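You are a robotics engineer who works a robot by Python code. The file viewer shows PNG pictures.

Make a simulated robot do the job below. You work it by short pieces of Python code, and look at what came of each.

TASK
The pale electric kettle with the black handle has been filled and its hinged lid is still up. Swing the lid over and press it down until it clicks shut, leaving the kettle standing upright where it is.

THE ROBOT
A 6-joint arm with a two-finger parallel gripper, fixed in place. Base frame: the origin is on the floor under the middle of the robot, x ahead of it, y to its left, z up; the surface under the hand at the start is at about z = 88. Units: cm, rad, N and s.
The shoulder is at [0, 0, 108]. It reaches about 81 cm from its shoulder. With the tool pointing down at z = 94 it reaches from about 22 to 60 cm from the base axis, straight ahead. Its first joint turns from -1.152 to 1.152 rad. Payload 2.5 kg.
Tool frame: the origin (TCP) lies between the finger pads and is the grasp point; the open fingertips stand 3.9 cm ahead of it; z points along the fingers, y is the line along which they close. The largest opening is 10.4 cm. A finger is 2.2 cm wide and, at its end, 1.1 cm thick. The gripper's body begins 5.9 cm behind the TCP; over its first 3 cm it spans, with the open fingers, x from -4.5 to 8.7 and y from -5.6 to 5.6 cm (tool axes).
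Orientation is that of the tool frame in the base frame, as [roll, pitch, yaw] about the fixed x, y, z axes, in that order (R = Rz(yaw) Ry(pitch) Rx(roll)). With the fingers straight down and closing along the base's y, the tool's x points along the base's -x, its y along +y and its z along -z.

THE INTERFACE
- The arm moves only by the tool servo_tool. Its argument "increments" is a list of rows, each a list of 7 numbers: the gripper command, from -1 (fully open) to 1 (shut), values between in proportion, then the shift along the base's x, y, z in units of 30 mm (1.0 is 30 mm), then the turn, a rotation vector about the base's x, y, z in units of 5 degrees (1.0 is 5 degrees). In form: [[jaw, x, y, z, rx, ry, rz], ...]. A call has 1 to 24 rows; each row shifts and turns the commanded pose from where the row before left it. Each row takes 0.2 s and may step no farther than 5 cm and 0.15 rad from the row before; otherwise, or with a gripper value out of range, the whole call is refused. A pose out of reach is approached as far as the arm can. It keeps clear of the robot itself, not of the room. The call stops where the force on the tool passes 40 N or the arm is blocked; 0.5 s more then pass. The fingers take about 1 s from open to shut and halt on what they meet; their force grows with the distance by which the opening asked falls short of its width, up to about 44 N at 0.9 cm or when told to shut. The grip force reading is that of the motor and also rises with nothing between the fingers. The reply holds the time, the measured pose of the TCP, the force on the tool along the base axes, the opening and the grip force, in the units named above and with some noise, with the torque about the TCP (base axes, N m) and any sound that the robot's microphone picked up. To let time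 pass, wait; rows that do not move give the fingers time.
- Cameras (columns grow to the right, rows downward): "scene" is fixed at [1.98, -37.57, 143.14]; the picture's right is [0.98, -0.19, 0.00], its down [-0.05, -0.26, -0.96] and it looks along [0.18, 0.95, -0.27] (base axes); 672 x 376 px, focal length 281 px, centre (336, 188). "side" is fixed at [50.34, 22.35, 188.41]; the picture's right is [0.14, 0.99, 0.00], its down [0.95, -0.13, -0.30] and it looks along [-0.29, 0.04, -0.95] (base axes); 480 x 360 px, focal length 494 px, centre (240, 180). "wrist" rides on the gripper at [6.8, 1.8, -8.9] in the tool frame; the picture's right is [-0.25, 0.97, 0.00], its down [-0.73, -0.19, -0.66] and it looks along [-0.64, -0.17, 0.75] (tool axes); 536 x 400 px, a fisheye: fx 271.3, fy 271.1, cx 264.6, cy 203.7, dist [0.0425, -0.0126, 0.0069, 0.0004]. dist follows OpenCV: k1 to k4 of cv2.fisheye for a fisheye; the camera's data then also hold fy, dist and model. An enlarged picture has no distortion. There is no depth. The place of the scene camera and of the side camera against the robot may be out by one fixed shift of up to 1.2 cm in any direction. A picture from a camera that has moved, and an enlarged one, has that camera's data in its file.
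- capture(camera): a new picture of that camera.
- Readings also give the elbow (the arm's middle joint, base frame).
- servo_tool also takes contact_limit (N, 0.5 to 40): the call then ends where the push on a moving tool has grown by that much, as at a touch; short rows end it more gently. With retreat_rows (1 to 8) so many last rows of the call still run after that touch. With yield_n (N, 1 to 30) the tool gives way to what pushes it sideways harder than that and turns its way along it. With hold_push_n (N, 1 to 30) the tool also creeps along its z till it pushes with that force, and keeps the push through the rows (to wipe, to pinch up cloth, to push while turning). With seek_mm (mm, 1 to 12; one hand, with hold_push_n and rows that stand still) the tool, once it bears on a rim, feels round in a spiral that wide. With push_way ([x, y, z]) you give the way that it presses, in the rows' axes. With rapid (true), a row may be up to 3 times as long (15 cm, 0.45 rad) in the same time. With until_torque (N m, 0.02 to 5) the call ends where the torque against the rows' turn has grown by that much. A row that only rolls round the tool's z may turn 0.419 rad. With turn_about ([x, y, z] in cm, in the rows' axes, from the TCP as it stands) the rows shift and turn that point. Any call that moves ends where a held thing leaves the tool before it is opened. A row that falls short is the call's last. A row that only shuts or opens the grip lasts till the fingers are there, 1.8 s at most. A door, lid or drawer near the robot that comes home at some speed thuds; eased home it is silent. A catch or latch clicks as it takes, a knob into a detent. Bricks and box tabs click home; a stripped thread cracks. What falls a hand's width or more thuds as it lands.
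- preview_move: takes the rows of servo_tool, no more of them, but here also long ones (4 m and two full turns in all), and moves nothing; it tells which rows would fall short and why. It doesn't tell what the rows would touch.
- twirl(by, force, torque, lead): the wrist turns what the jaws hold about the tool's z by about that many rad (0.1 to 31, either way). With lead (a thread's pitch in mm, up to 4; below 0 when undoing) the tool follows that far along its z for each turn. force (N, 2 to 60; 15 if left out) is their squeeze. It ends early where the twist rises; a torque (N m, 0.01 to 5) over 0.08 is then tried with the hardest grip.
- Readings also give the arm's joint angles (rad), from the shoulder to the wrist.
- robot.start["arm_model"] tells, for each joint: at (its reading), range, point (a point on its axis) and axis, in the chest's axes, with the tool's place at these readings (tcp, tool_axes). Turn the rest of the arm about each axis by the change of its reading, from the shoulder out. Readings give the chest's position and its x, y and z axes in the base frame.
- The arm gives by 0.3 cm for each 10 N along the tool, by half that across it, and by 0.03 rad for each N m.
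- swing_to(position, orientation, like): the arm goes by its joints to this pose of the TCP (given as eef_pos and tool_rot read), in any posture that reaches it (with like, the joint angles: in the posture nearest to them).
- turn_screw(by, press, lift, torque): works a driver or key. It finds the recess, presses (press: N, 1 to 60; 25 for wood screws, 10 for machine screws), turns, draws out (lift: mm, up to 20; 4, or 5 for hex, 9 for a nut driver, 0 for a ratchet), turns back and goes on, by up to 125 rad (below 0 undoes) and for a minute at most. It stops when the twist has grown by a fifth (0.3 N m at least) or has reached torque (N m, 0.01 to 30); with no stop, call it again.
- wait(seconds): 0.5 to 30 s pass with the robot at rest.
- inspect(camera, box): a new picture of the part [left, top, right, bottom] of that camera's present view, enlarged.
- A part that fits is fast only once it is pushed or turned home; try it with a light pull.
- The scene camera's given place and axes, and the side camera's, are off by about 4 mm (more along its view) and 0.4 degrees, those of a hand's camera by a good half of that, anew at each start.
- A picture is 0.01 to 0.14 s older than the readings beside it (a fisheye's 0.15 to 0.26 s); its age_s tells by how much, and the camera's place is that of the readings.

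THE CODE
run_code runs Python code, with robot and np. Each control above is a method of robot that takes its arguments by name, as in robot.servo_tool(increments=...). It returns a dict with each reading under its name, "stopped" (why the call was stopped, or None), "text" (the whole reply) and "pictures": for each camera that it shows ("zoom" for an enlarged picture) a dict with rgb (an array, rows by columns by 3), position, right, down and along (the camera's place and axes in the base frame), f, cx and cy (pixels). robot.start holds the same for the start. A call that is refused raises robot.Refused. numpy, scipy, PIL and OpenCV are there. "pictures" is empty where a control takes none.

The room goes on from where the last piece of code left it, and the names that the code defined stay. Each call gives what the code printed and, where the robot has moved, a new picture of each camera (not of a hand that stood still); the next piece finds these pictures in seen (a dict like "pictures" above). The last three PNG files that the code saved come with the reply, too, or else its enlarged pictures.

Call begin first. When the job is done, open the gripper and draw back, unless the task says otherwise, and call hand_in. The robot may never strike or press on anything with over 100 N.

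Request:
begin()

```text
The code runs in /workdir/runs/start0.
time: 0.0
eef_pos: [18.12, 22.91, 132.97]
tool_rot: [3.14, -0.001, -3.141]
wrist_force: [-0.5, 0.9, -0.8]
ft_torque: [0.01, 0.02, 0.0]
gripper_width: 10.41
gripper_force: 0.1
joint angles: [-0.901, 0.079, 0.0, 1.089, -1.061, 2.597, -0.161]
elbow: [3.55, 4.11, 140.65]
chest position: [-0.01, -0.0, 108.07]
chest axes: [[1.0, 0.0, 0.0], [0.0, 1.0, 0.0], [0.0, 0.0, 1.0]]
at 0 s; pictures: scene, wrist, side
```

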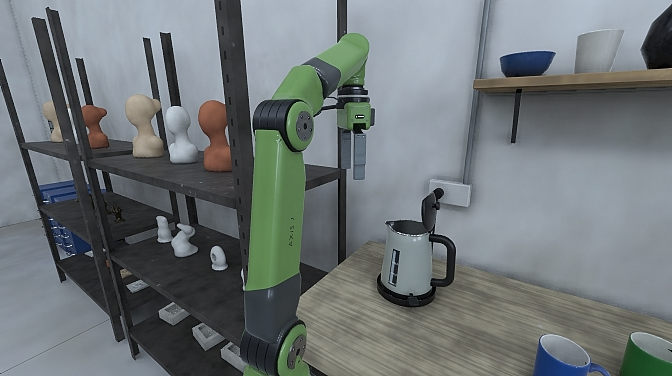

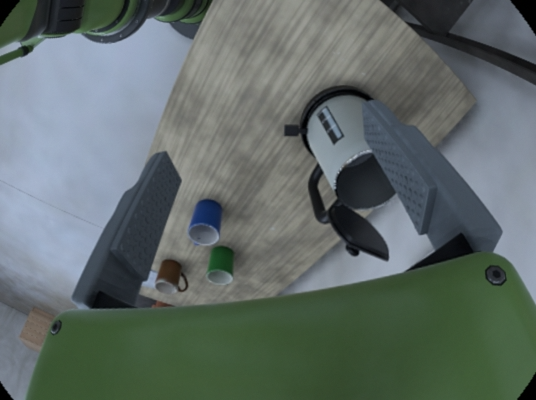

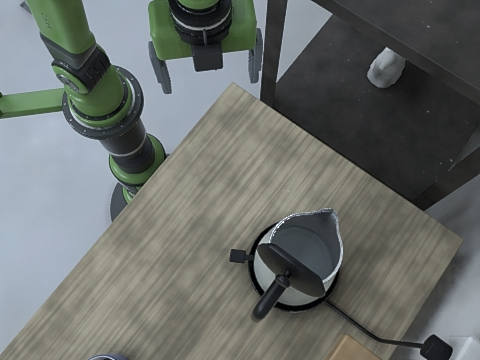

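```python
print(robot.start.keys())
print(robot.start['arm_model'])
for k,v in robot.start['pictures'].items():
    print(k,{a:b for a,b in v.items() if a!='rgb'})
a=robot.inspect(camera='scene',box=[360,175,480,315])
b=robot.inspect(camera='side',box=[215,190,365,335])
c=robot.inspect(camera='wrist',box=[270,70,420,280])
for r in (a,b,c):
    print(r['text'])
    for k,v in r['pictures'].items():
        print(k,v['rgb'].shape,{a:b for a,b in v.items() if a!='rgb'})
```

```text
dict_keys(['stopped', 'text', 'time', 'eef_pos', 'tool_rot', 'wrist_force', 'ft_torque', 'gripper_width', 'gripper_force', 'joint angles', 'elbow', 'chest position', 'chest axes', 'pictures', 'arm_model'])
{'at': [-0.90024, 0.07941, 0.0, 1.08891, -1.06099, 2.59653, -0.1604], 'range': [[-1.11701, 1.11701], [-1.46608, 2.05949], [0.0, 0.0], [0.03491, 2.56563], [-2.86234, 2.86234], [-2.86234, 2.86234], [-3.00197, 3.00197]], 'point': [[0.0, 0.0, -11.5], [0.0, 0.0, 0.0], [0.49, 0.61, 9.87], [3.32, 4.19, 32.68], [7.59, 9.57, 38.58], [18.09, 22.81, 45.78], [18.09, 22.82, 39.38]], 'axis': [[0.0, 0.0, -1.0], [-0.7835, 0.6214, 0.0], [0.0, 0.0, 0.0], [-0.7835, 0.6214, 0.0], [0.5717, 0.7209, 0.3918], [0.1388, 0.8552, -0.4994], [0.0003, 0.0009, -1.0]], 'slides': [False, False, False, False, False, False, False], 'tcp': [18.1, 22.83, 24.93], 'tool_axes': [[-1.0, 0.0004, -0.0003], [0.0004, 1.0, 0.0009], [0.0003, 0.0009, -1.0]]}
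scene {'position': array([  1.98, -37.57, 143.14]), 'right': array([ 0.9823, -0.1871,  0.    ]), 'down': array([-0.0502, -0.2636, -0.9633]), 'along': array([ 0.1802,  0.9463, -0.2683]), 'f': 281.2, 'cx': 336.0, 'cy': 188.0, 'age_s': 0.03}
wrist {'position': array([ 11.45,  24.67, 141.87]), 'right': array([2.540e-01, 9.672e-01, 5.000e-04]), 'down': array([ 0.7291, -0.1919,  0.657 ]), 'along': array([ 0.6355, -0.1665, -0.7539]), 'f': 271.3, 'cx': 264.6, 'cy': 203.7, 'fy': 271.1, 'dist': array([ 0.0425, -0.0126,  0.0069,  0.0004]), 'model': 'fisheye', 'age_s': 0.212}
side {'position': array([ 50.34,  22.35, 188.41]), 'right': array([0.1363, 0.9907, 0.    ]), 'down': array([ 0.9458, -0.1302, -0.2976]), 'along': array([-0.2949,  0.0406, -0.9547]), 'f': 494.5, 'cx': 240.0, 'cy': 180.0, 'age_s': 0.062}
2.69 times; it has an f, cx and cy of its own
zoom (376, 672, 3) {'position': array([  1.98, -37.57, 143.14]), 'right': array([ 0.9823, -0.1871,  0.    ]), 'down': array([-0.0502, -0.2636, -0.9633]), 'along': array([ 0.1802,  0.9463, -0.2683]), 'f': 755.3, 'cx': 110.4, 'cy': 34.9, 'age_s': 0.03}
2.48 times; it has an f, cx and cy of its own
zoom (360, 480, 3) {'position': array([ 50.34,  22.35, 188.41]), 'right': array([0.1363, 0.9907, 0.    ]), 'down': array([ 0.9458, -0.1302, -0.2976]), 'along': array([-0.2949,  0.0406, -0.9547]), 'f': 1227.8, 'cx': 115.9, 'cy': -24.8, 'age_s': 0.062}
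2.15 times; it has an f, cx and cy of its own
zoom (536, 536, 3) {'position': array([ 11.45,  24.67, 141.87]), 'right': array([2.540e-01, 9.672e-01, 5.000e-04]), 'down': array([ 0.7291, -0.1919,  0.657 ]), 'along': array([ 0.6355, -0.1665, -0.7539]), 'f': 584.2, 'cx': 59.6, 'cy': 348.4, 'age_s': 0.212}
at 0 s; pictures: 002_zoom.png, 003_zoom.png, 004_zoom.png
```

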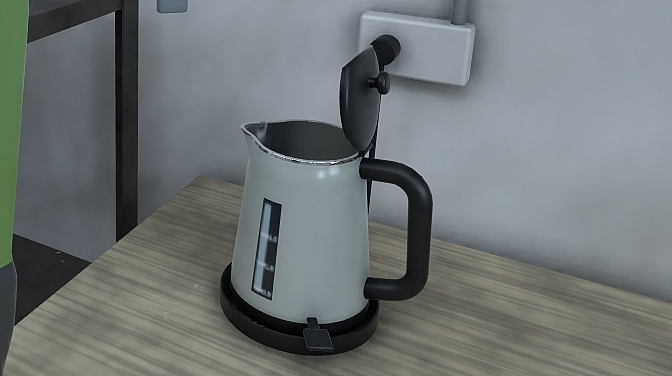

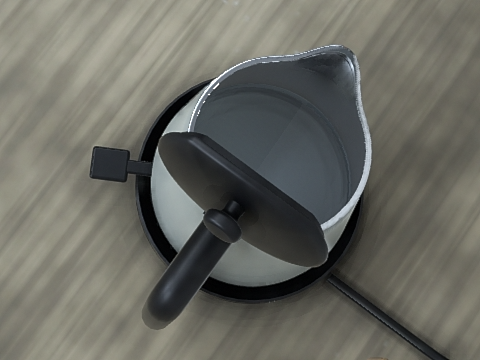

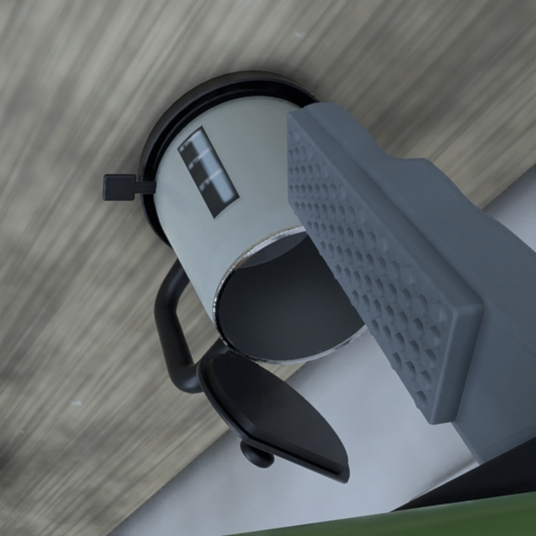

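```python
A=a['pictures']['zoom'];B=b['pictures']['zoom'];C=c['pictures']['zoom']
import cv2
def ray(p,u,v):
    if p.get('model')=='fisheye':
        K=np.array([[p['f'],0,p['cx']],[0,p['fy'],p['cy']],[0,0,1]])
        x,y=cv2.fisheye.undistortPoints(np.array([[[u,v]]],float),K,np.array(p['dist']))[0,0]
    else:
        x,y=(u-p['cx'])/p['f'],(v-p['cy'])/p['f']
    d=p['along']+x*p['right']+y*p['down']
    return np.array(p['position']),d/np.linalg.norm(d)
def tri(*obs):
    M=np.zeros((3,3));r=np.zeros(3);L=[]
    for p,u,v in obs:
        o,d=ray(p,u,v);P=np.eye(3)-np.outer(d,d);M+=P;r+=P@o;L.append((o,P))
    x=np.linalg.solve(M,r)
    return x.round(2),[round(float(np.linalg.norm(P@(x-o))),2) for o,P in L]
def onz(p,u,v,z):
    o,d=ray(p,u,v);return (o+d*(z-o[2])/d[2]).round(2)
def proj(p,X):
    d=np.array(X)-p['position'];x,y,z=d@p['right'],d@p['down'],d@p['along']
    if p.get('model')=='fisheye':
        r=np.hypot(x,y);th=np.arctan2(r,z);k=p['dist'];t=th*(1+k[0]*th**2+k[1]*th**4+k[2]*th**6+k[3]*th**8)
        return np.array([p['cx']+p['f']*t*x/r,p['cy']+p['fy']*t*y/r])
    return np.array([p['cx']+p['f']*x/z,p['cy']+p['f']*y/z])
print('knob',tri((A,383,83),(B,222,226),(C,256,455)))
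print('spout',tri((A,243,126),(B,349,48)))
print('switch',tri((A,318,340),(B,109,163),(C,119,187)))
print('hinge',tri((A,363,153),(C,222,345)))
from PIL import Image
for n,cam,box in (('s1','scene',[385,185,455,245]),('s2','side',[245,200,355,325]),('s3','wrist',[300,140,400,275])):
    r=robot.inspect(camera=cam,box=box); globals()[n]=r['pictures']['zoom']; print(r['text'])
```

```text
knob (array([ 43.81,  29.43, 117.58]), [0.46, 0.29, 0.23])
spout (array([ 32.82,  40.47, 109.03]), [0.15, 0.15])
switch (array([35.74, 23.86, 91.96]), [0.26, 0.07, 0.22])
hinge (array([ 41.4 ,  29.04, 109.88]), [0.23, 0.23])
6.27 times; it has an f, cx and cy of its own
2.88 times; it has an f, cx and cy of its own
3.60 times; it has an f, cx and cy of its own
at 0 s; pictures: 005_zoom.png, 006_zoom.png, 007_zoom.png
```

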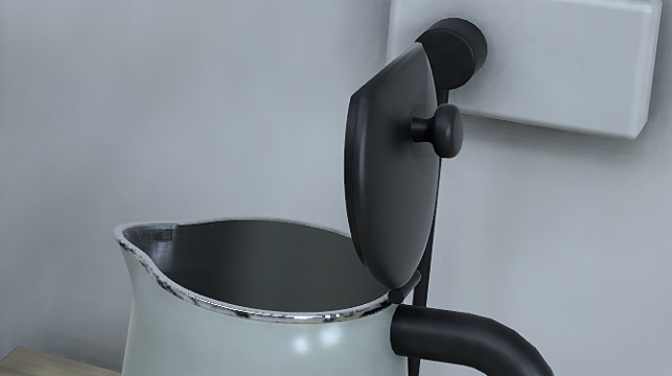

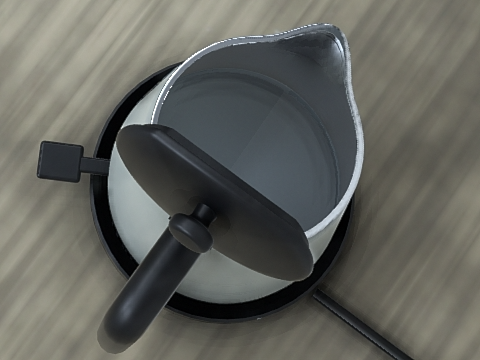

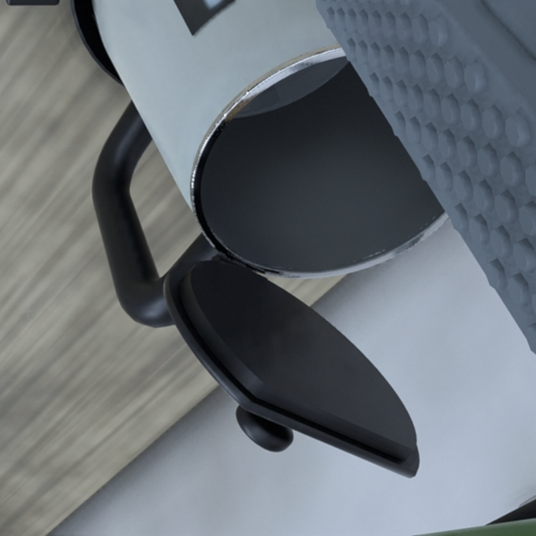

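```python
print('c1',tri((s1,352,97),(s2,157,125),(s3,248,403)))
print('c2',tri((s1,419,43),(s2,302,228),(s3,417,476)))
print('knob',tri((s1,449,131),(s2,190,233),(s3,264,430)))
print('spout',tri((s1,116,230),(s2,341,27)))
from scipy.optimize import least_squares
obs={'s2':[(153,110),(162,83),(185,58),(215,44),(245,39),(360,140),(359,170),(348,200),(330,222)],
's1':[(190,295),(230,310),(280,318),(330,318),(370,309),(210,221),(250,219),(300,225),(340,235)],
's3':[(340,50),(290,68),(240,100),(205,145),(195,190),(205,228),(290,275),(340,272),(400,247),(440,220)]}
def res(q,use):
    out=[]
    for n in use:
        for u,v in obs[n]:
            p=globals()[n];o,d=ray(p,u,v);X=o+d*(q[2]-o[2])/d[2]
            t=np.linspace(0,2*np.pi,2000);Cc=np.c_[q[0]+q[3]*np.cos(t),q[1]+q[3]*np.sin(t),np.full_like(t,q[2])]
            D=Cc-o;e=np.linalg.norm(D-np.outer(D@d,d),axis=1);out.append(e.min())
    return out
for use in (['s1','s2','s3'],['s1','s2'],['s2','s3'],['s1','s3']):
    r=least_squares(res,[37.5,34,109.3,6],args=(use,),diff_step=1e-4);print(use,r.x.round(2),np.round(np.abs(r.fun).max(),2))
for P in [(0,0)]:
    S=robot.start['pictures']
    print('table corner',tri((S['scene'],369,241),(S['side'],233,82)))
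    print('plug',tri((S['scene'],439,193),(S['side'],437,349)))
    print('handle',onz(s2,115,340,105), onz(s2,150,280,108))
```

```text
c1 (array([ 38.72,  28.47, 119.92]), [0.57, 0.28, 0.41])
c2 (array([ 44.69,  34.32, 120.15]), [0.19, 0.08, 0.13])
knob (array([ 43.85,  29.43, 117.58]), [0.36, 0.24, 0.19])
spout (array([ 32.8 ,  40.7 , 108.99]), [0.21, 0.21])
['s1', 's2', 's3'] [ 38.75  34.6  109.27   5.85] 0.26
['s1', 's2'] [ 38.72  34.56 109.23   5.91] 0.26
['s2', 's3'] [ 38.73  34.58 109.44   5.84] 0.24
['s1', 's3'] [ 38.87  34.75 109.16   5.84] 0.21
table corner (array([ 16.73,  23.72, 115.57]), [5.77, 5.77])
plug (array([ 56.02,  49.74, 114.56]), [0.11, 0.11])
handle [ 48.23  25.36 105.  ] [ 45.41  27.63 108.  ]
at 0 s; pictures: none, as the robot has not moved
```

```python
print('shelf corner',tri((S['scene'],474,81),(S['side'],346,335)))
for u,v in [(233,82),(462,238),(410,325),(0,350),(150,180)]:
    print('table',(u,v),onz(S['side'],u,v,88))
print('table sc',onz(S['scene'],369,241,88),onz(S['scene'],672,318,88),onz(S['scene'],300,300,88))
print('post', tri((S['scene'],342,262),(S['side'],268,105)))
r=robot.inspect(camera='scene',box=[300,0,560,200])
r=robot.inspect(camera='side',box=[130,0,480,260])
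r=robot.inspect(camera='side',box=[300,240,480,360])
```

```text
shelf corner (array([ 51.07,  30.39, 150.12]), [0.48, 0.48])
table (233, 82) [-3.95 28.22 88.  ]
table (462, 238) [37.88 70.05 88.  ]
table (410, 325) [53.16 55.4  88.  ]
table (0, 350) [ 46.93 -23.72  88.  ]
table (150, 180) [16.72  7.66 88.  ]
table sc [37.04 69.64 88.  ] [104.8    8.86  88.  ] [ 4.89 35.61 88.  ]
post (array([ 13.85,  31.49, 104.19]), [3.39, 3.39])
at 0 s; pictures: 008_zoom.png, 009_zoom.png, 010_zoom.png
```

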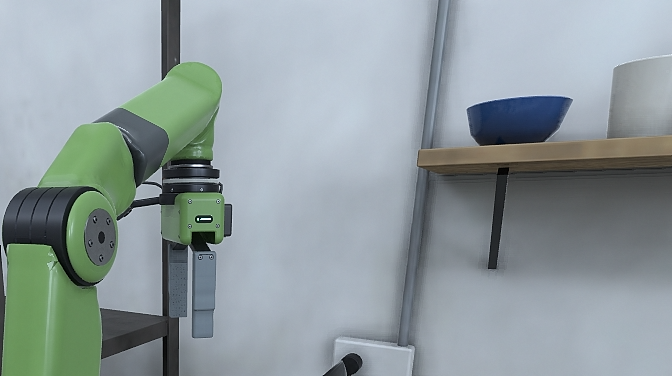

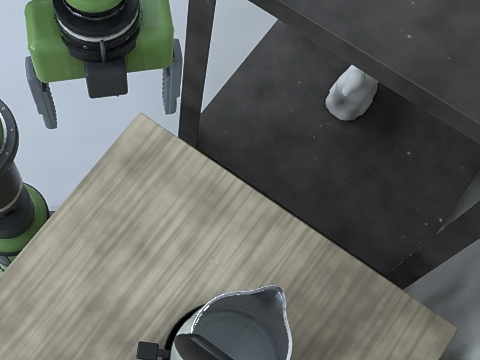

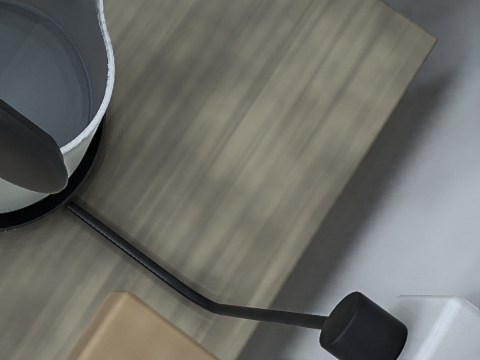

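```python
from scipy.spatial.transform import Rotation as Ro
N=np.array([.7071,.7071,0]);F=np.array([-.7071,.7071,0]);Z=np.array([0,0,1.])
def W(n,f,z): return n*N+f*F+z*Z
def nf(X): X=np.array(X);return np.array([X@N,X@F,X[2]]).round(2)
R0=np.c_[F,N,-Z]; print(np.linalg.det(R0))
cur={'p':np.array(robot.start['eef_pos']),'R':Ro.from_euler('xyz',robot.start['tool_rot']).as_matrix()}
def upd(r):
    cur['p']=np.array(r['eef_pos']);cur['R']=Ro.from_euler('xyz',r['tool_rot']).as_matrix();return r
def rows_to(p,R,jaw,step=2.0,ang=0.08,p0=None,Rs=None):
    p0=cur['p'] if p0 is None else p0;Rs=cur['R'] if Rs is None else Rs
    d=np.array(p)-p0;w=Ro.from_matrix(R@Rs.T).as_rotvec()
    k=int(max(1,np.ceil(np.linalg.norm(d)/step),np.ceil(np.linalg.norm(w)/ang)))
    return [[jaw,*(d/k/3),*(w/k/np.radians(5))] for _ in range(k)]
def go(p,R,jaw,step=2.0,ang=0.08,**kw):
    rows=[[float(x) for x in r] for r in rows_to(p,R,jaw,step,ang)]
    r=upd(robot.servo_tool(increments=rows,**kw));print(r['text']);return r
print(nf(cur['p']))
for z in (153.8,158,160): print(z,proj(S['scene'],[18.1,22.8,z]))
rows=rows_to(W(41,-1,131),R0,-1)
print(robot.preview_move(increments=[[float(x) for x in r] for r in rows])['text'])
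r=go(W(41,-1,131),R0,-1,step=1.5)
```

```text
0.9999808199999999
[ 29.01   3.39 132.97]
153.8 [358.32689915  55.24440401]
158 [358.7758033   32.27590648]
160 [358.99597308  21.01076441]
would fall short: row 9, 10 (row 9: joint 5 at its end (1 is at the shoulder); short by 0.7 cm and 0.035 rad; no clear posture reaches the last pose from here; it does with the tool turned by [0.192, -0.192, 0.0] rad about the base axes)
time: 2.2
eef_pos: [27.86, 27.41, 131.03]
tool_rot: [3.136, -0.004, 2.472]
wrist_force: [-0.2, 0.2, 0.5]
ft_torque: [0.02, -0.05, 0.0]
gripper_width: 10.41
gripper_force: 0.1
joint angles: [-0.773, 0.44, 0.0, 0.635, -1.295, 2.866, 0.143]
elbow: [11.95, 11.47, 136.68]
out of reach, approached as far as the arm can: row 9 (row 9: joint 5 at its end (1 is at the shoulder); short by 0.7 cm and 0.035 rad)
joints allow a turn about the tool's z of: [2.793, -3.142]
chest position: [-0.01, -0.0, 108.07]
chest axes: [[1.0, 0.0, 0.0], [0.0, 1.0, 0.0], [0.0, 0.0, 1.0]]
at 2 s; pictures: scene, wrist, side
```

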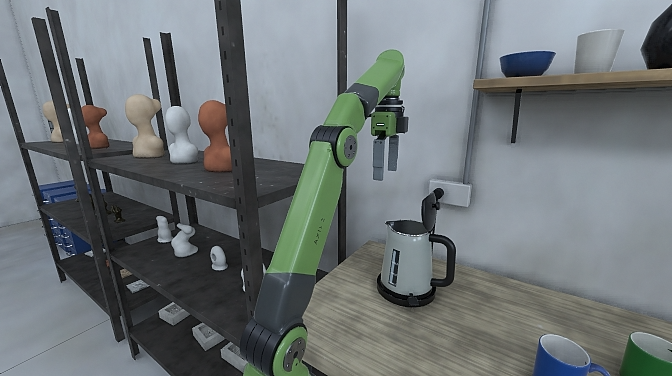

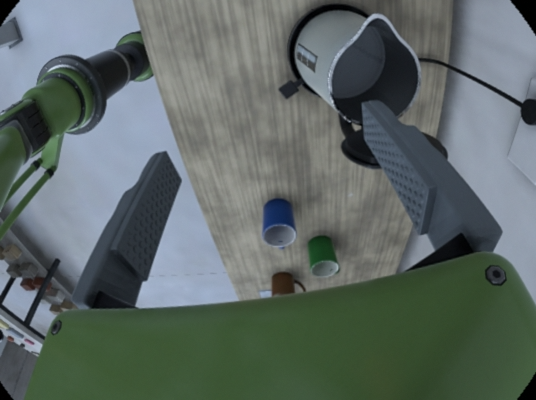

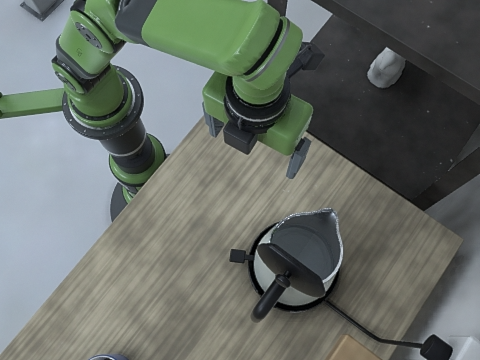

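```python
M=robot.start['arm_model'];CH=np.array([0,0,108.05])
at=np.array(M['at']);pts=np.array(M['point'],float);axs=np.array(M['axis'],float);rg=np.array(M['range'])
def fk(q):
    R=np.eye(3);t=np.zeros(3);J=[]
    for i in range(7):
        J.append(R@pts[i]+t+CH)
        if i==2: continue
        Ri=Ro.from_rotvec(axs[i]/np.linalg.norm(axs[i])*(q[i]-at[i])).as_matrix()
        t=R@(pts[i]-Ri@pts[i])+t;R=R@Ri
    return R@np.array(M['tcp'])+t+CH,R@np.array(M['tool_axes']).T,np.array(J)
qn=np.array(r['joint angles']);print(fk(qn)[0],r['eef_pos'],Ro.from_matrix(fk(qn)[1]).as_euler('xyz'))
idx=[0,1,3,4,5,6]
def ik(p,R,q0):
    def e(x):
        q=np.zeros(7);q[idx]=x;P,Q,_=fk(q)
        return np.r_[P-p,30*Ro.from_matrix(Q@R.T).as_rotvec()]
    s=least_squares(e,np.clip(np.array(q0)[idx],rg[idx,0]+1e-3,rg[idx,1]-1e-3),bounds=(rg[idx,0],rg[idx,1]))
    q=np.zeros(7);q[idx]=s.x;return q,np.linalg.norm(s.fun)
def Rl(a,b=0,c=0):
    # a: fingers lean toward the wall (+n); b: fingers lean toward the spout (+f); c: roll about the tool z
    return (Ro.from_rotvec(N*np.radians(b))*Ro.from_rotvec(-F*np.radians(a))).as_matrix()@R0@Ro.from_rotvec([0,0,np.radians(c)]).as_matrix()
print(nf(Rl(20)[:,2]),nf(Rl(0,20)[:,2]))
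for tip in [(52,-13,118),(52,-6,117),(52,-1,111),(52,-1,120)]:
  for a_,b_ in [(0,0),(10,0),(20,0),(30,0),(45,0),(0,30),(0,-30),(15,20),(30,20)]:
    R=Rl(a_,b_);p=W(*tip)-3.9*R[:,2];q,e=ik(p,R,qn)
    print(tip,a_,b_,q.round(2),round(e,2),nf(fk(q)[2][5]))
```

```text
[ 27.90589264  27.36219021 131.15026425] [27.86, 27.41, 131.03] [ 3.13591533 -0.00408471  2.47390496]
[ 0.34  0.   -0.94] [ 0.    0.34 -0.94]
(52, -13, 118) 0 0 [-0.54  0.9   0.    0.18 -1.12  2.67  0.21] 3.1 [ 48.77 -12.19 141.26]
(52, -13, 118) 10 0 [-0.52  0.92  0.    0.09 -0.99  2.56  0.29] 0.0 [ 47.7  -13.   142.37]
(52, -13, 118) 20 0 [-0.5   0.53  0.    0.92 -0.39  1.63  0.79] 0.0 [ 43.54 -13.   141.26]
(52, -13, 118) 30 0 [-0.47  0.37  0.    1.24 -0.15  1.22  0.86] 0.0 [ 39.63 -13.   139.44]
(52, -13, 118) 45 0 [-0.43  0.23  0.    1.6   0.26  0.71  0.75] 0.0 [ 34.5 -13.  135.5]
(52, -13, 118) 0 30 [-0.32  0.97  0.    0.2  -0.73  2.86  0.08] 4.85 [ 47.06 -23.52 137.42]
(52, -13, 118) 0 -30 [-0.77  0.94  0.    0.18 -1.57  2.52  0.33] 0.41 [ 51.55  -0.58 139.23]
(52, -13, 118) 15 20 [-0.35  0.98  0.    0.03 -0.62  2.62  0.32] 0.23 [ 45.82 -21.26 140.59]
(52, -13, 118) 30 20 [-0.31  0.47  0.    1.13  0.13  1.46  0.67] 0.0 [ 39.63 -20.33 138.14]
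(52, -6, 117) 0 0 [-0.67  0.91  0.    0.18 -1.16  2.71  0.29] 1.73 [ 50.16  -5.79 140.93]
(52, -6, 117) 10 0 [-0.66  0.66  0.    0.67 -0.64  2.    0.79] 0.0 [ 47.7   -6.   141.37]
(52, -6, 117) 20 0 [-0.65  0.46  0.    1.07 -0.39  1.5   0.99] 0.0 [ 43.54  -6.   140.26]
(52, -6, 117) 30 0 [-0.64  0.32  0.    1.36 -0.21  1.11  1.09] 0.0 [ 39.63  -6.   138.44]
(52, -6, 117) 45 0 [-0.61  0.18  0.    1.7   0.11  0.58  1.08] 0.0 [ 34.5  -6.  134.5]
(52, -6, 117) 0 30 [-0.44  0.98  0.    0.18 -0.69  2.83  0.22] 2.35 [ 49.51 -17.76 137.44]
(52, -6, 117) 0 -30 [-0.91  0.96  0.    0.18 -1.68  2.64  0.35] 0.26 [ 51.71   6.37 138.31]
(52, -6, 117) 15 20 [-0.49  0.98  0.    0.03 -0.63  2.6   0.45] 2.47 [ 48.16 -14.81 140.79]
(52, -6, 117) 30 20 [-0.46  0.38  0.    1.32  0.17  1.26  0.82] 0.0 [ 39.63 -13.33 137.14]
(52, -1, 111) 0 0 [-0.77  0.81  0.    0.61 -0.74  2.14  0.81] 0.0 [ 52.    -1.   135.75]
(52, -1, 111) 10 0 [-0.76  0.59  0.    1.03 -0.48  1.61  1.07] 0.0 [ 47.7   -1.   135.37]
(52, -1, 111) 20 0 [-0.76  0.44  0.    1.32 -0.32  1.21  1.21] 0.0 [ 43.54  -1.   134.26]
(52, -1, 111) 30 0 [-0.76  0.33  0.    1.57 -0.2   0.84  1.31] 0.0 [ 39.63  -1.   132.44]
(52, -1, 111) 45 0 [-0.76  0.22  0.    1.88  0.    0.3   1.4 ] 0.0 [ 34.5  -1.  128.5]
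(52, -1, 111) 0 30 [-0.53  0.88  0.    0.6  -0.28  2.23  0.61] 0.0 [ 52.   -13.37 132.43]
(52, -1, 111) 0 -30 [-1.    0.84  0.    0.66 -1.27  2.15  0.98] 0.0 [ 52.    11.38 132.43]
(52, -1, 111) 15 20 [-0.59  0.54  0.    1.18 -0.02  1.47  0.89] 0.0 [ 45.6   -9.18 133.47]
(52, -1, 111) 30 20 [-0.58  1.05  0.    0.03 -0.39  2.23  0.77] 11.1 [ 51.44 -10.54 137.27]
(52, -1, 120) 0 0 [-0.77  0.86  0.    0.18 -1.24  2.8   0.32] 2.95 [ 48.9   -0.94 143.24]
(52, -1, 120) 10 0 [-0.76  0.75  0.    0.38 -0.86  2.33  0.69] 0.0 [ 47.7   -1.   144.37]
(52, -1, 120) 20 0 [-0.76  0.47  0.    0.94 -0.49  1.65  1.05] 0.0 [ 43.54  -1.   143.26]
(52, -1, 120) 30 0 [-0.76  0.31  0.    1.26 -0.33  1.23  1.2 ] 0.0 [ 39.63  -1.   141.44]
(52, -1, 120) 45 0 [-0.76  0.15  0.    1.63 -0.14  0.68  1.35] 0.0 [ 34.5  -1.  137.5]
(52, -1, 120) 0 30 [-0.53  0.93  0.    0.18 -0.66  2.82  0.34] 2.57 [ 49.29 -12.96 140.19]
(52, -1, 120) 0 -30 [-1.01  0.92  0.    0.18 -1.82  2.78  0.28] 2.23 [ 49.64  11.11 140.34]
(52, -1, 120) 15 20 [-0.59  0.6   0.    0.75 -0.24  1.93  0.84] 0.0 [ 45.6   -9.18 142.47]
(52, -1, 120) 30 20 [-0.58  0.33  0.    1.27  0.1   1.29  0.98] 0.0 [ 39.63  -8.33 140.14]
at 2 s; pictures: none, as the robot has not moved
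```

```python
def prev(p,R,jaw=1,step=2.0,ang=0.08):
    t=robot.preview_move(increments=[[float(x) for x in r] for r in rows_to(p,R,jaw,step,ang)])['text'];print(t);return t
p=W(40,-11,124);R=Rl(22)
t=prev(p,R)
if 'fall short:' not in t:
    r=go(p,R,1,step=1.5,ang=0.06)
    r=upd(robot.wait(seconds=0.6));print(r['text'])
```

```text
every row is in reach
time: 4.4
eef_pos: [35.96, 20.37, 124.13]
tool_rot: [2.758, 0.003, 2.354]
wrist_force: [0.3, 0.4, 0.3]
ft_torque: [-0.02, 0.01, 0.02]
gripper_width: 0.0
gripper_force: 42.7
joint angles: [-0.456, 0.127, 0.0, 1.435, -0.286, 1.44, 0.806]
elbow: [6.19, 3.06, 140.51]
joints allow a turn about the tool's z of: [2.094, -3.665]
chest position: [-0.01, -0.0, 108.07]
chest axes: [[1.0, 0.0, 0.0], [0.0, 1.0, 0.0], [0.0, 0.0, 1.0]]
time: 5.0
eef_pos: [35.93, 20.38, 124.18]
tool_rot: [2.76, 0.005, 2.353]
wrist_force: [-0.5, -0.8, -0.3]
mean force: [-0.11, 0.03, -0.16]
ft_torque: [-0.01, -0.01, 0.0]
gripper_width: 0.0
gripper_force: 43.0
joint angles: [-0.457, 0.127, 0.0, 1.435, -0.29, 1.442, 0.806]
elbow: [6.19, 3.06, 140.51]
chest position: [-0.01, -0.0, 108.07]
chest axes: [[1.0, 0.0, 0.0], [0.0, 1.0, 0.0], [0.0, 0.0, 1.0]]
at 5 s; pictures: scene, wrist, side
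```

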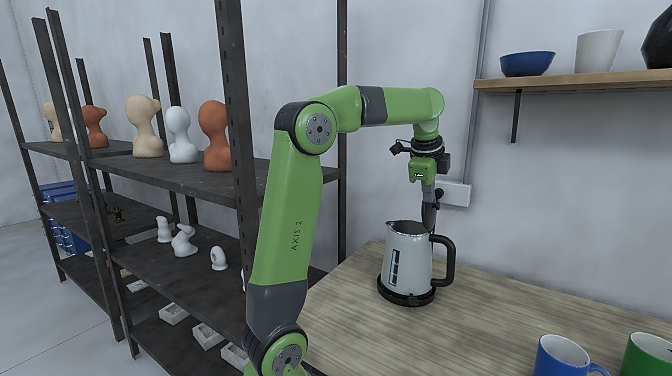

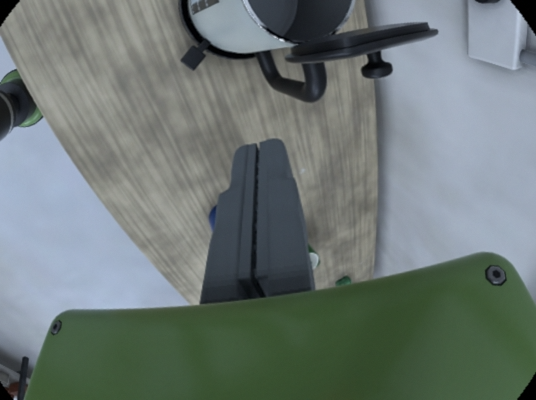

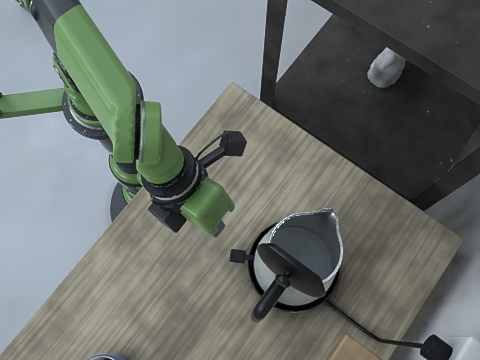

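```python
w1=seen['wrist']
z1=robot.inspect(camera='wrist',box=[270,0,450,120])['pictures']['zoom']
z2=robot.inspect(camera='scene',box=[380,130,480,260])['pictures']['zoom']
R=cur['R'];p=cur['p']
for loc in [(1.1,0,3.9),(1.1,1.1,3.9),(1.1,-1.1,3.9)]:
    print(loc,proj(w1,p+R@np.array(loc)))
print('tip',proj(z2,p+R@np.array([0,0,3.9])))
for n_,X in dict(knob=[43.85,29.43,117.58],c1=[38.72,28.47,119.92],c2=[44.69,34.32,120.15],hinge=[43,30.3,109.9]).items(): print(n_,proj(z1,X))
```

```text
(1.1, 0, 3.9) [256.79950889 126.94491243]
(1.1, 1.1, 3.9) [278.21812368 121.92889315]
(1.1, -1.1, 3.9) [235.91022989 132.12474541]
tip [342.6287784  220.92397711]
knob [246.83185888 343.79886583]
c1 [171.44508328 282.09776127]
c2 [460.43471959 174.30493603]
hinge [111.79928625 290.59513522]
at 5 s; pictures: 018_zoom.png, 019_zoom.png
```

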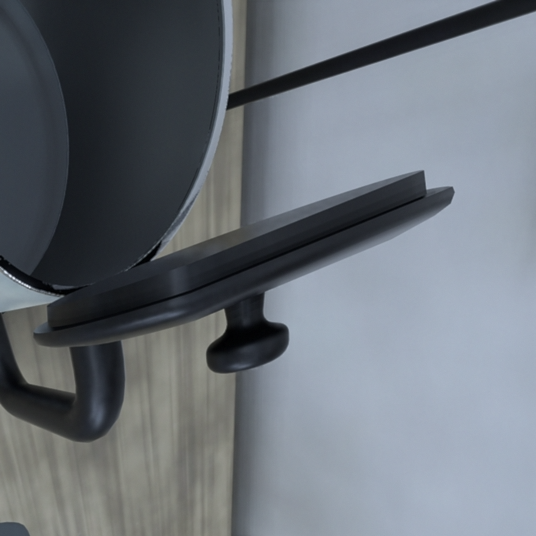

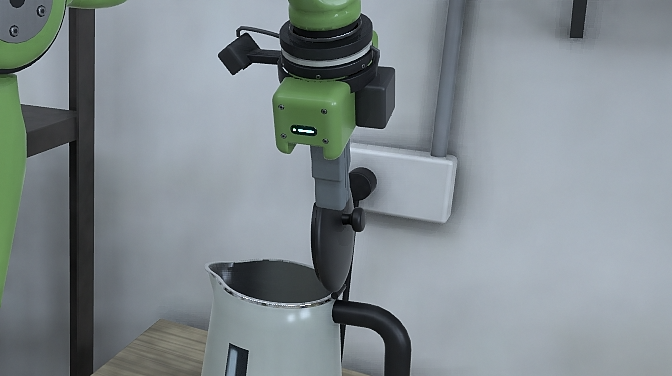

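```python
w0=S['wrist'];p0=np.array(robot.start['eef_pos']);Rs=Ro.from_euler('xyz',robot.start['tool_rot']).as_matrix()
def tool_on_y(pic,p,R,u,v,y):
    o,d=ray(pic,u,v);o=R.T@(o-p);d=R.T@d;return (o+d*(y-o[1])/d[1]).round(2)
for u,v,y in [(165,151,-5.2),(181,181,-5.2),(363,103,5.2),(364,137,5.2)]:
    print(tool_on_y(w0,p0,Rs,u,v,y))
for u,v in [(288,112),(289,200),(432,424),(453,305)]: print('C',tool_on_y(C,p0,Rs,u,v,5.2))
print('shut',tool_on_y(w1,cur['p'],cur['R'],257,143,0))
print('knob ww',tri((s3,264,430),(z1,248,348)), 'all',tri((s3,264,430),(z1,248,348),(s1,449,131),(s2,190,233)))
print('c2 ww',tri((s3,417,476),(z1,454,192)))
print('c1 ww',tri((s3,248,403),(z1,192,308)))
z3=robot.inspect(camera='wrist',box=[200,110,320,230])['pictures']['zoom']
z4=robot.inspect(camera='side',box=[170,160,290,280])['pictures']['zoom']
print('tip side',proj(z4,cur['p']+cur['R']@np.array([0,0,3.9])))
```

```text
[ 1.29 -5.2   3.42]
[-0.81 -5.2   3.42]
[1.46 5.2  3.12]
[-0.56  5.2   3.39]
C [1.43 5.2  3.25]
C [-0.57  5.2   3.21]
C [-0.53  5.2  -3.49]
C [ 1.49  5.2  -3.37]
shut [0.94 0.   2.48]
knob ww (array([ 43.85,  29.36, 117.78]), [0.06, 0.06]) all (array([ 43.87,  29.41, 117.6 ]), [0.17, 0.09, 0.39, 0.21])
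c2 ww (array([ 45.46,  34.45, 119.71]), [0.07, 0.07])
c1 ww (array([ 40.02,  28.58, 119.4 ]), [0.04, 0.04])
tip side [210.11594178 225.78165109]
at 5 s; pictures: 020_zoom.png, 021_zoom.png
```

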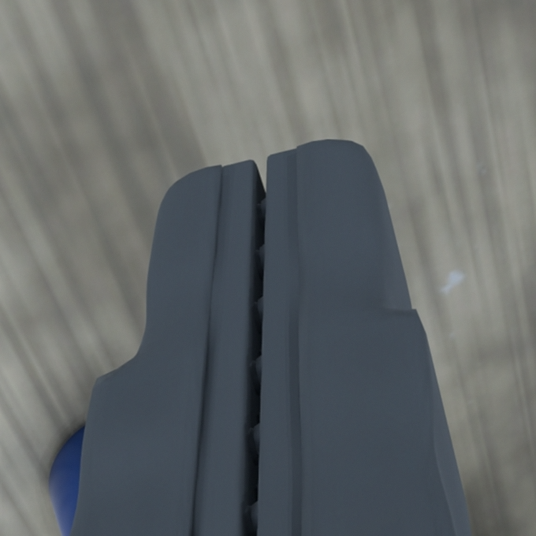

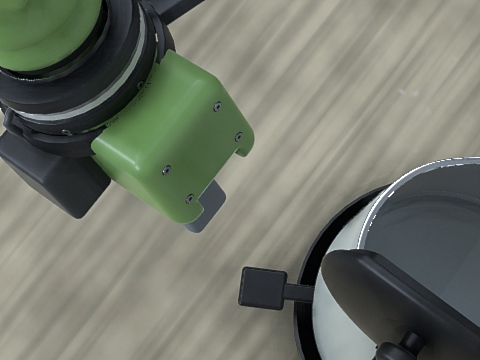

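```python
Rt=Rl(22);TIP=3.5
def tcp_for(T,R=None):
    R=Rt if R is None else R
    return W(*T)-TIP*R[:,2]
def tipnow(): return nf(cur['p']+TIP*cur['R'][:,2])
def arcT(th,r=7.3,h=0.5,n=48.9):
    t=np.radians(th);return (n,-9.05+r*np.cos(t)-h*np.sin(t)-1.05,109.7+r*np.sin(t)+h*np.cos(t)+0.35)
for th in (90,82,60,45,30,15,0):
    q,e=ik(tcp_for(arcT(th)),Rt,np.array(r['joint angles']));print(th,np.round(arcT(th),2),q.round(2),round(e,2))
r=go(tcp_for((44,-12.8,119.3)),Rt,1,step=1.2)
r=go(tcp_for((48.8,-12.3,117.4)),Rt,1,step=1.0,contact_limit=4)
print(tipnow())
z=robot.inspect(camera='side',box=[200,170,360,330]);z=robot.inspect(camera='scene',box=[375,150,475,260])
```

```text
90 [ 48.9  -10.6  117.35] [-0.53  0.36  0.    1.24 -0.29  1.38  0.9 ] 0.0
82 [ 48.9   -9.58 117.35] [-0.55  0.35  0.    1.26 -0.29  1.37  0.92] 0.0
60 [ 48.9   -6.88 116.62] [-0.61  0.33  0.    1.31 -0.3   1.32  1.01] 0.0
45 [ 48.9   -5.29 115.57] [-0.65  0.32  0.    1.36 -0.3   1.27  1.07] 0.0
30 [ 48.9   -4.03 114.13] [-0.68  0.32  0.    1.42 -0.29  1.2   1.13] 0.0
15 [ 48.9   -3.18 112.42] [-0.71  0.32  0.    1.48 -0.27  1.12  1.17] 0.0
0 [ 48.9   -2.8  110.55] [-0.72  0.33  0.    1.54 -0.25  1.04  1.2 ] 0.0
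time: 6.2
eef_pos: [39.43, 21.12, 122.34]
tool_rot: [2.76, 0.005, 2.353]
wrist_force: [0.3, 0.5, -0.9]
ft_torque: [0.01, 0.0, 0.02]
gripper_width: 0.0
gripper_force: 43.3
joint angles: [-0.435, 0.234, 0.0, 1.356, -0.267, 1.412, 0.789]
elbow: [9.33, 4.51, 139.5]
joints allow a turn about the tool's z of: [2.094, -3.665]
chest position: [-0.01, -0.0, 108.07]
chest axes: [[1.0, 0.0, 0.0], [0.0, 1.0, 0.0], [0.0, 0.0, 1.0]]
time: 8.7
eef_pos: [42.26, 25.0, 120.64]
tool_rot: [2.757, -0.001, 2.36]
wrist_force: [-0.1, -0.6, -0.1]
ft_torque: [0.0, -0.04, 0.04]
gripper_width: 0.0
gripper_force: 42.7
joint angles: [-0.487, 0.368, 0.0, 1.22, -0.279, 1.403, 0.843]
elbow: [12.67, 6.81, 137.65]
joints allow a turn about the tool's z of: [2.094, -3.84]
chest position: [-0.01, -0.0, 108.07]
chest axes: [[1.0, 0.0, 0.0], [0.0, 1.0, 0.0], [0.0, 0.0, 1.0]]
[ 48.87 -12.2  117.4 ]
at 9 s; pictures: scene, wrist, side, 024_zoom.png, 025_zoom.png
```

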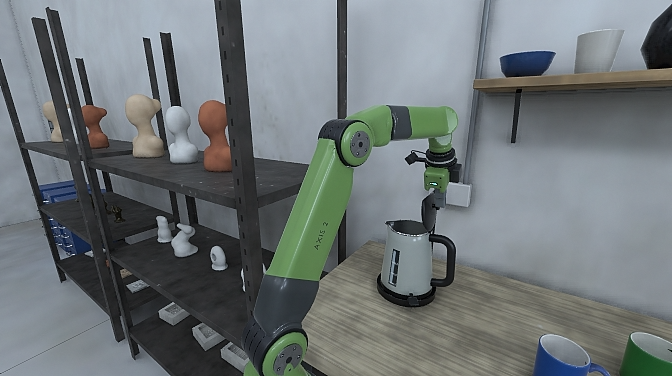

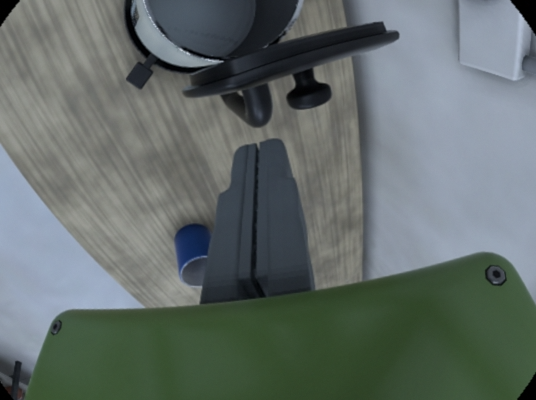

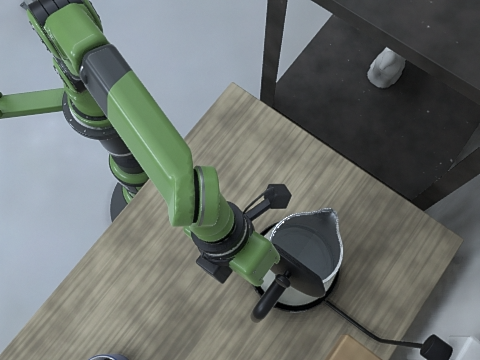

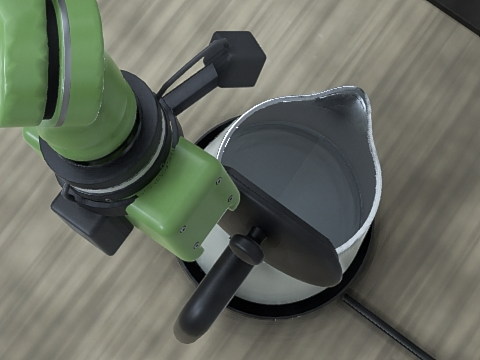

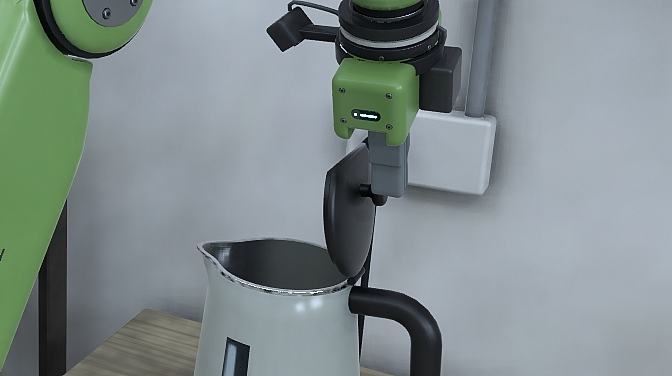

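```python
def path(Ts,jaw=1,step=0.5,R=None,**kw):
    R=Rt if R is None else R
    rows=[];p0=cur['p'];Rs=cur['R']
    for T in Ts:
        p=tcp_for(T,R);rows+=rows_to(p,R,jaw,step,0.06,p0,Rs);p0=p;Rs=R
    r=upd(robot.servo_tool(increments=[[float(x) for x in q] for q in rows],**kw));print(r['text']);print('tip',tipnow());return r
r=path([arcT(t) for t in (86,78,70,62)],contact_limit=6)
r=upd(robot.wait(seconds=0.6));print(r['text'])
z=robot.inspect(camera='scene',box=[375,170,475,310])
```

```text
time: 12.0
eef_pos: [38.48, 28.56, 120.1]
tool_rot: [2.757, -0.001, 2.36]
wrist_force: [0.4, -0.1, -0.3]
ft_torque: [-0.01, -0.03, -0.01]
gripper_width: 0.0
gripper_force: 43.1
joint angles: [-0.611, 0.325, 0.0, 1.311, -0.302, 1.333, 0.998]
elbow: [10.67, 7.61, 138.54]
joints allow a turn about the tool's z of: [1.92, -4.014]
chest position: [-0.01, -0.0, 108.07]
chest axes: [[1.0, 0.0, 0.0], [0.0, 1.0, 0.0], [0.0, 0.0, 1.0]]
heard: click
tip [ 48.72  -7.01 116.86]
time: 12.6
eef_pos: [38.53, 28.53, 120.09]
tool_rot: [2.758, -0.001, 2.362]
wrist_force: [-0.1, 0.4, -0.9]
mean force: [0.16, 0.17, -0.41]
ft_torque: [0.02, 0.03, 0.0]
gripper_width: 0.0
gripper_force: 42.7
joint angles: [-0.609, 0.325, 0.0, 1.309, -0.3, 1.332, 0.997]
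elbow: [10.67, 7.42, 138.22]
chest position: [-0.01, -0.0, 108.07]
chest axes: [[1.0, 0.0, 0.0], [0.0, 1.0, 0.0], [0.0, 0.0, 1.0]]
at 13 s; pictures: scene, wrist, side, 029_zoom.png
```

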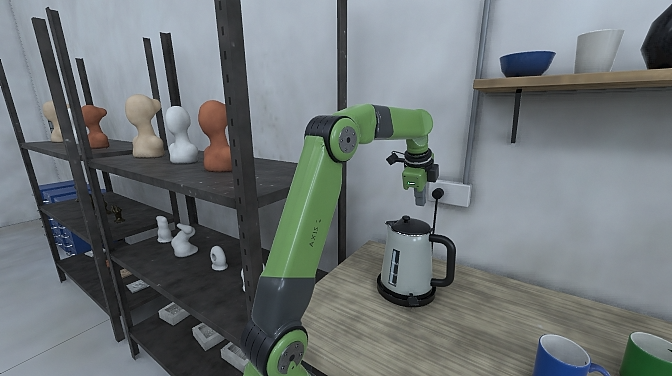

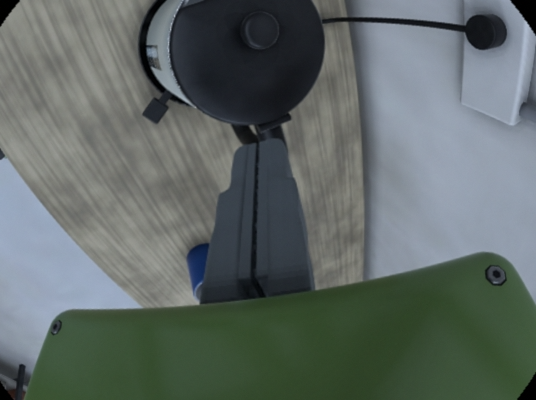

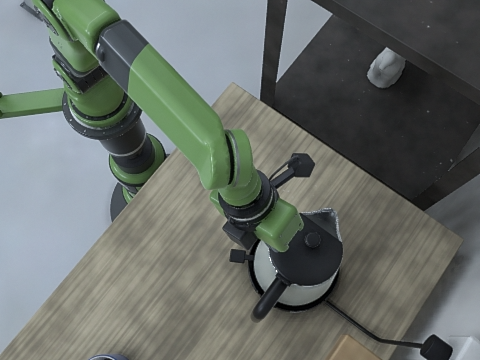

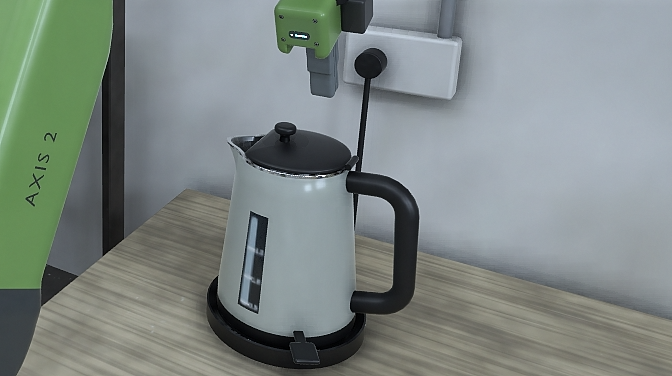

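```python
y1=robot.inspect(camera='scene',box=[380,205,445,245])['pictures']['zoom']
y2=robot.inspect(camera='wrist',box=[130,0,340,150])['pictures']['zoom']
y3=robot.inspect(camera='side',box=[260,195,360,295])['pictures']['zoom']
```

```text
at 13 s; pictures: 031_zoom.png, 032_zoom.png, 033_zoom.png
```

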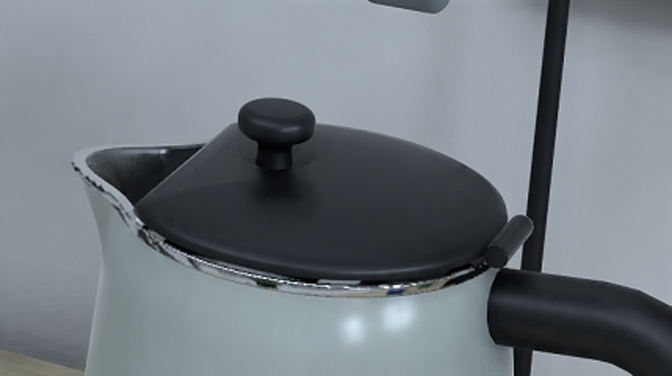

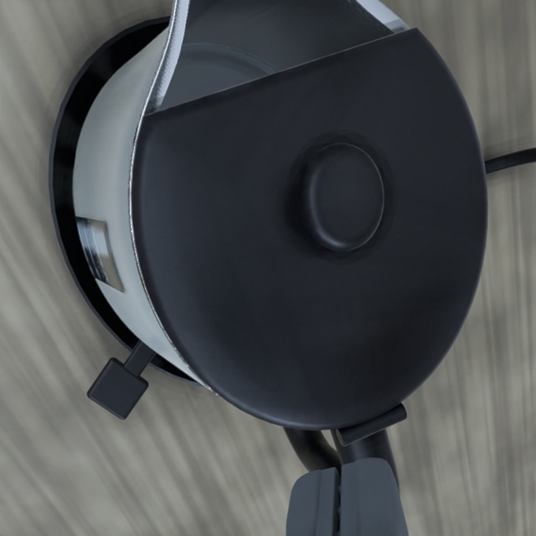

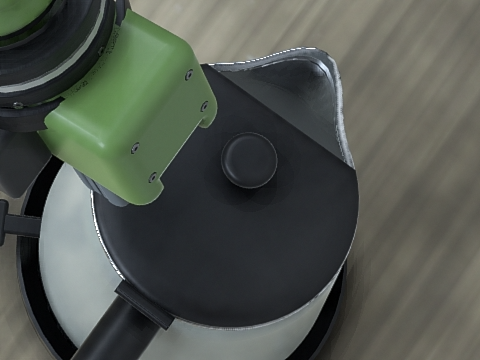

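```python
K,e=tri((y1,276,110),(y2,347,195),(y3,249,159));print(K,e,nf(K))
kn=nf(K)
Rp=Rl(10)
for zz in (116.5,113,112):
    q,e=ik(tcp_for((kn[0]+0.2,kn[1],zz),Rp),Rp,np.array(r['joint angles']));print(zz,q.round(2),round(e,2),nf(fk(q)[2][5]))
T=(kn[0]+0.2,kn[1],115.3)
t=prev(tcp_for(T,Rp),Rp)
if 'fall short:' not in t:
    r=path([T],step=0.8,R=Rp,contact_limit=5)
    y4=robot.inspect(camera='scene',box=[370,185,450,245])['pictures']['zoom']
    y5=robot.inspect(camera='wrist',box=[170,50,350,230])['pictures']['zoom']
```

```text
[ 37.67  35.58 112.31] [0.44, 0.18, 0.27] [ 51.8   -1.48 112.31]
116.5 [-0.75  0.63  0.    0.76 -0.61  1.91  0.92] 0.0 [ 47.77  -1.48 140.48]
113 [-0.75  0.6   0.    0.96 -0.51  1.7   1.02] 0.0 [ 47.77  -1.48 136.98]
112 [-0.75  0.59  0.    1.   -0.49  1.64  1.05] 0.0 [ 47.77  -1.48 135.98]
every row is in reach
time: 15.8
eef_pos: [37.5, 35.4, 118.56]
tool_rot: [2.968, -0.004, 2.347]
wrist_force: [0.0, -0.1, -0.1]
ft_torque: [0.0, 0.0, -0.02]
gripper_width: 0.0
gripper_force: 43.0
joint angles: [-0.754, 0.618, 0.0, 0.836, -0.569, 1.831, 0.969]
elbow: [15.83, 14.54, 133.35]
joints allow a turn about the tool's z of: [1.92, -3.84]
chest position: [-0.01, -0.0, 108.07]
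chest axes: [[1.0, 0.0, 0.0], [0.0, 1.0, 0.0], [0.0, 0.0, 1.0]]
tip [ 52.15  -1.48 115.11]
at 16 s; pictures: scene, wrist, side, 036_zoom.png, 037_zoom.png
```

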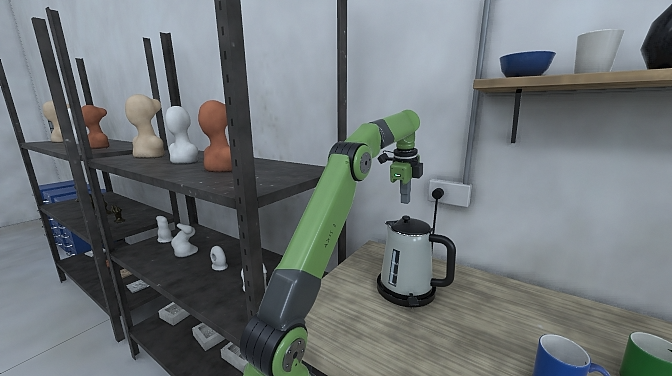

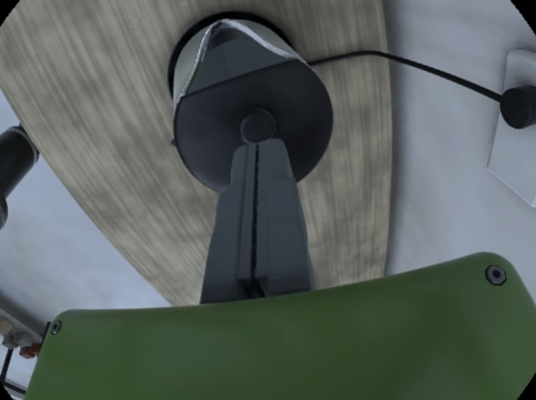

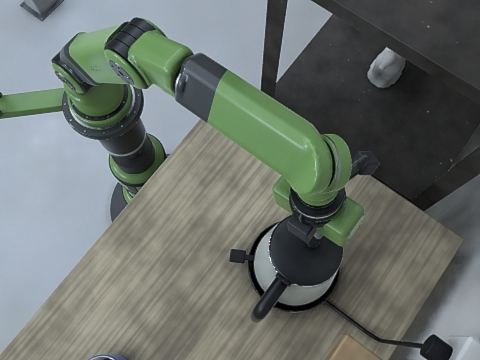

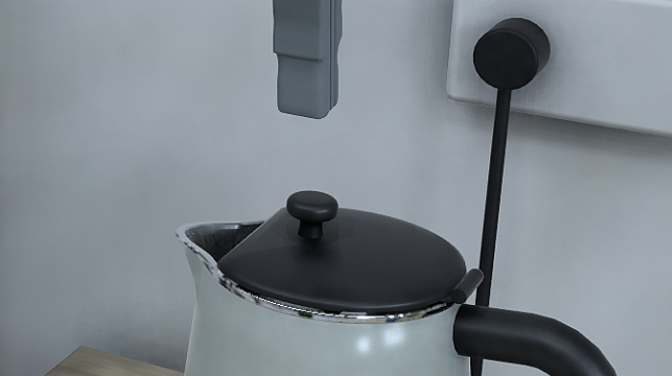

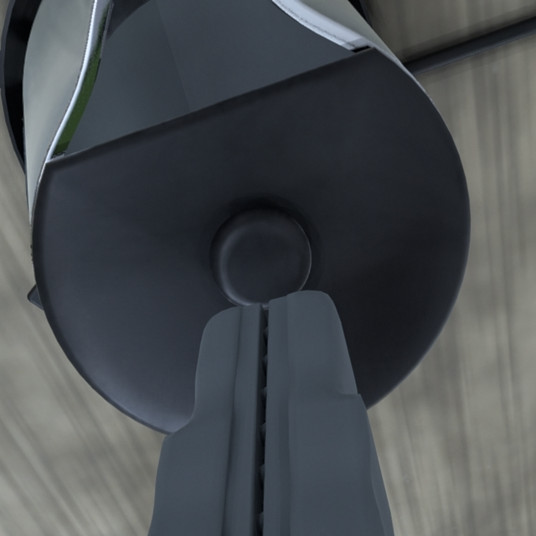

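```python
r=path([(52.1,-1.55,111.2)],step=0.25,R=Rp,contact_limit=3)
r=upd(robot.wait(seconds=0.5));print(r['mean force'] if 'mean force' in r else r['text'],tipnow())
y6=robot.inspect(camera='scene',box=[370,185,450,245])['pictures']['zoom']
```

```text
time: 19.5
eef_pos: [37.44, 35.2, 114.73]
tool_rot: [2.961, 0.004, 2.357]
wrist_force: [0.4, 0.9, -0.2]
ft_torque: [0.0, 0.0, -0.01]
gripper_width: 0.0
gripper_force: 43.4
joint angles: [-0.754, 0.586, 0.0, 1.035, -0.473, 1.6, 1.061]
elbow: [15.17, 14.29, 134.0]
joints allow a turn about the tool's z of: [1.92, -4.014]
chest position: [-0.01, -0.0, 108.07]
chest axes: [[1.0, 0.0, 0.0], [0.0, 1.0, 0.0], [0.0, 0.0, 1.0]]
tip [ 51.99  -1.6  111.29]
[0.0, -0.07, 0.17] [ 51.99  -1.6  111.3 ]
at 20 s; pictures: scene, wrist, side, 041_zoom.png
```

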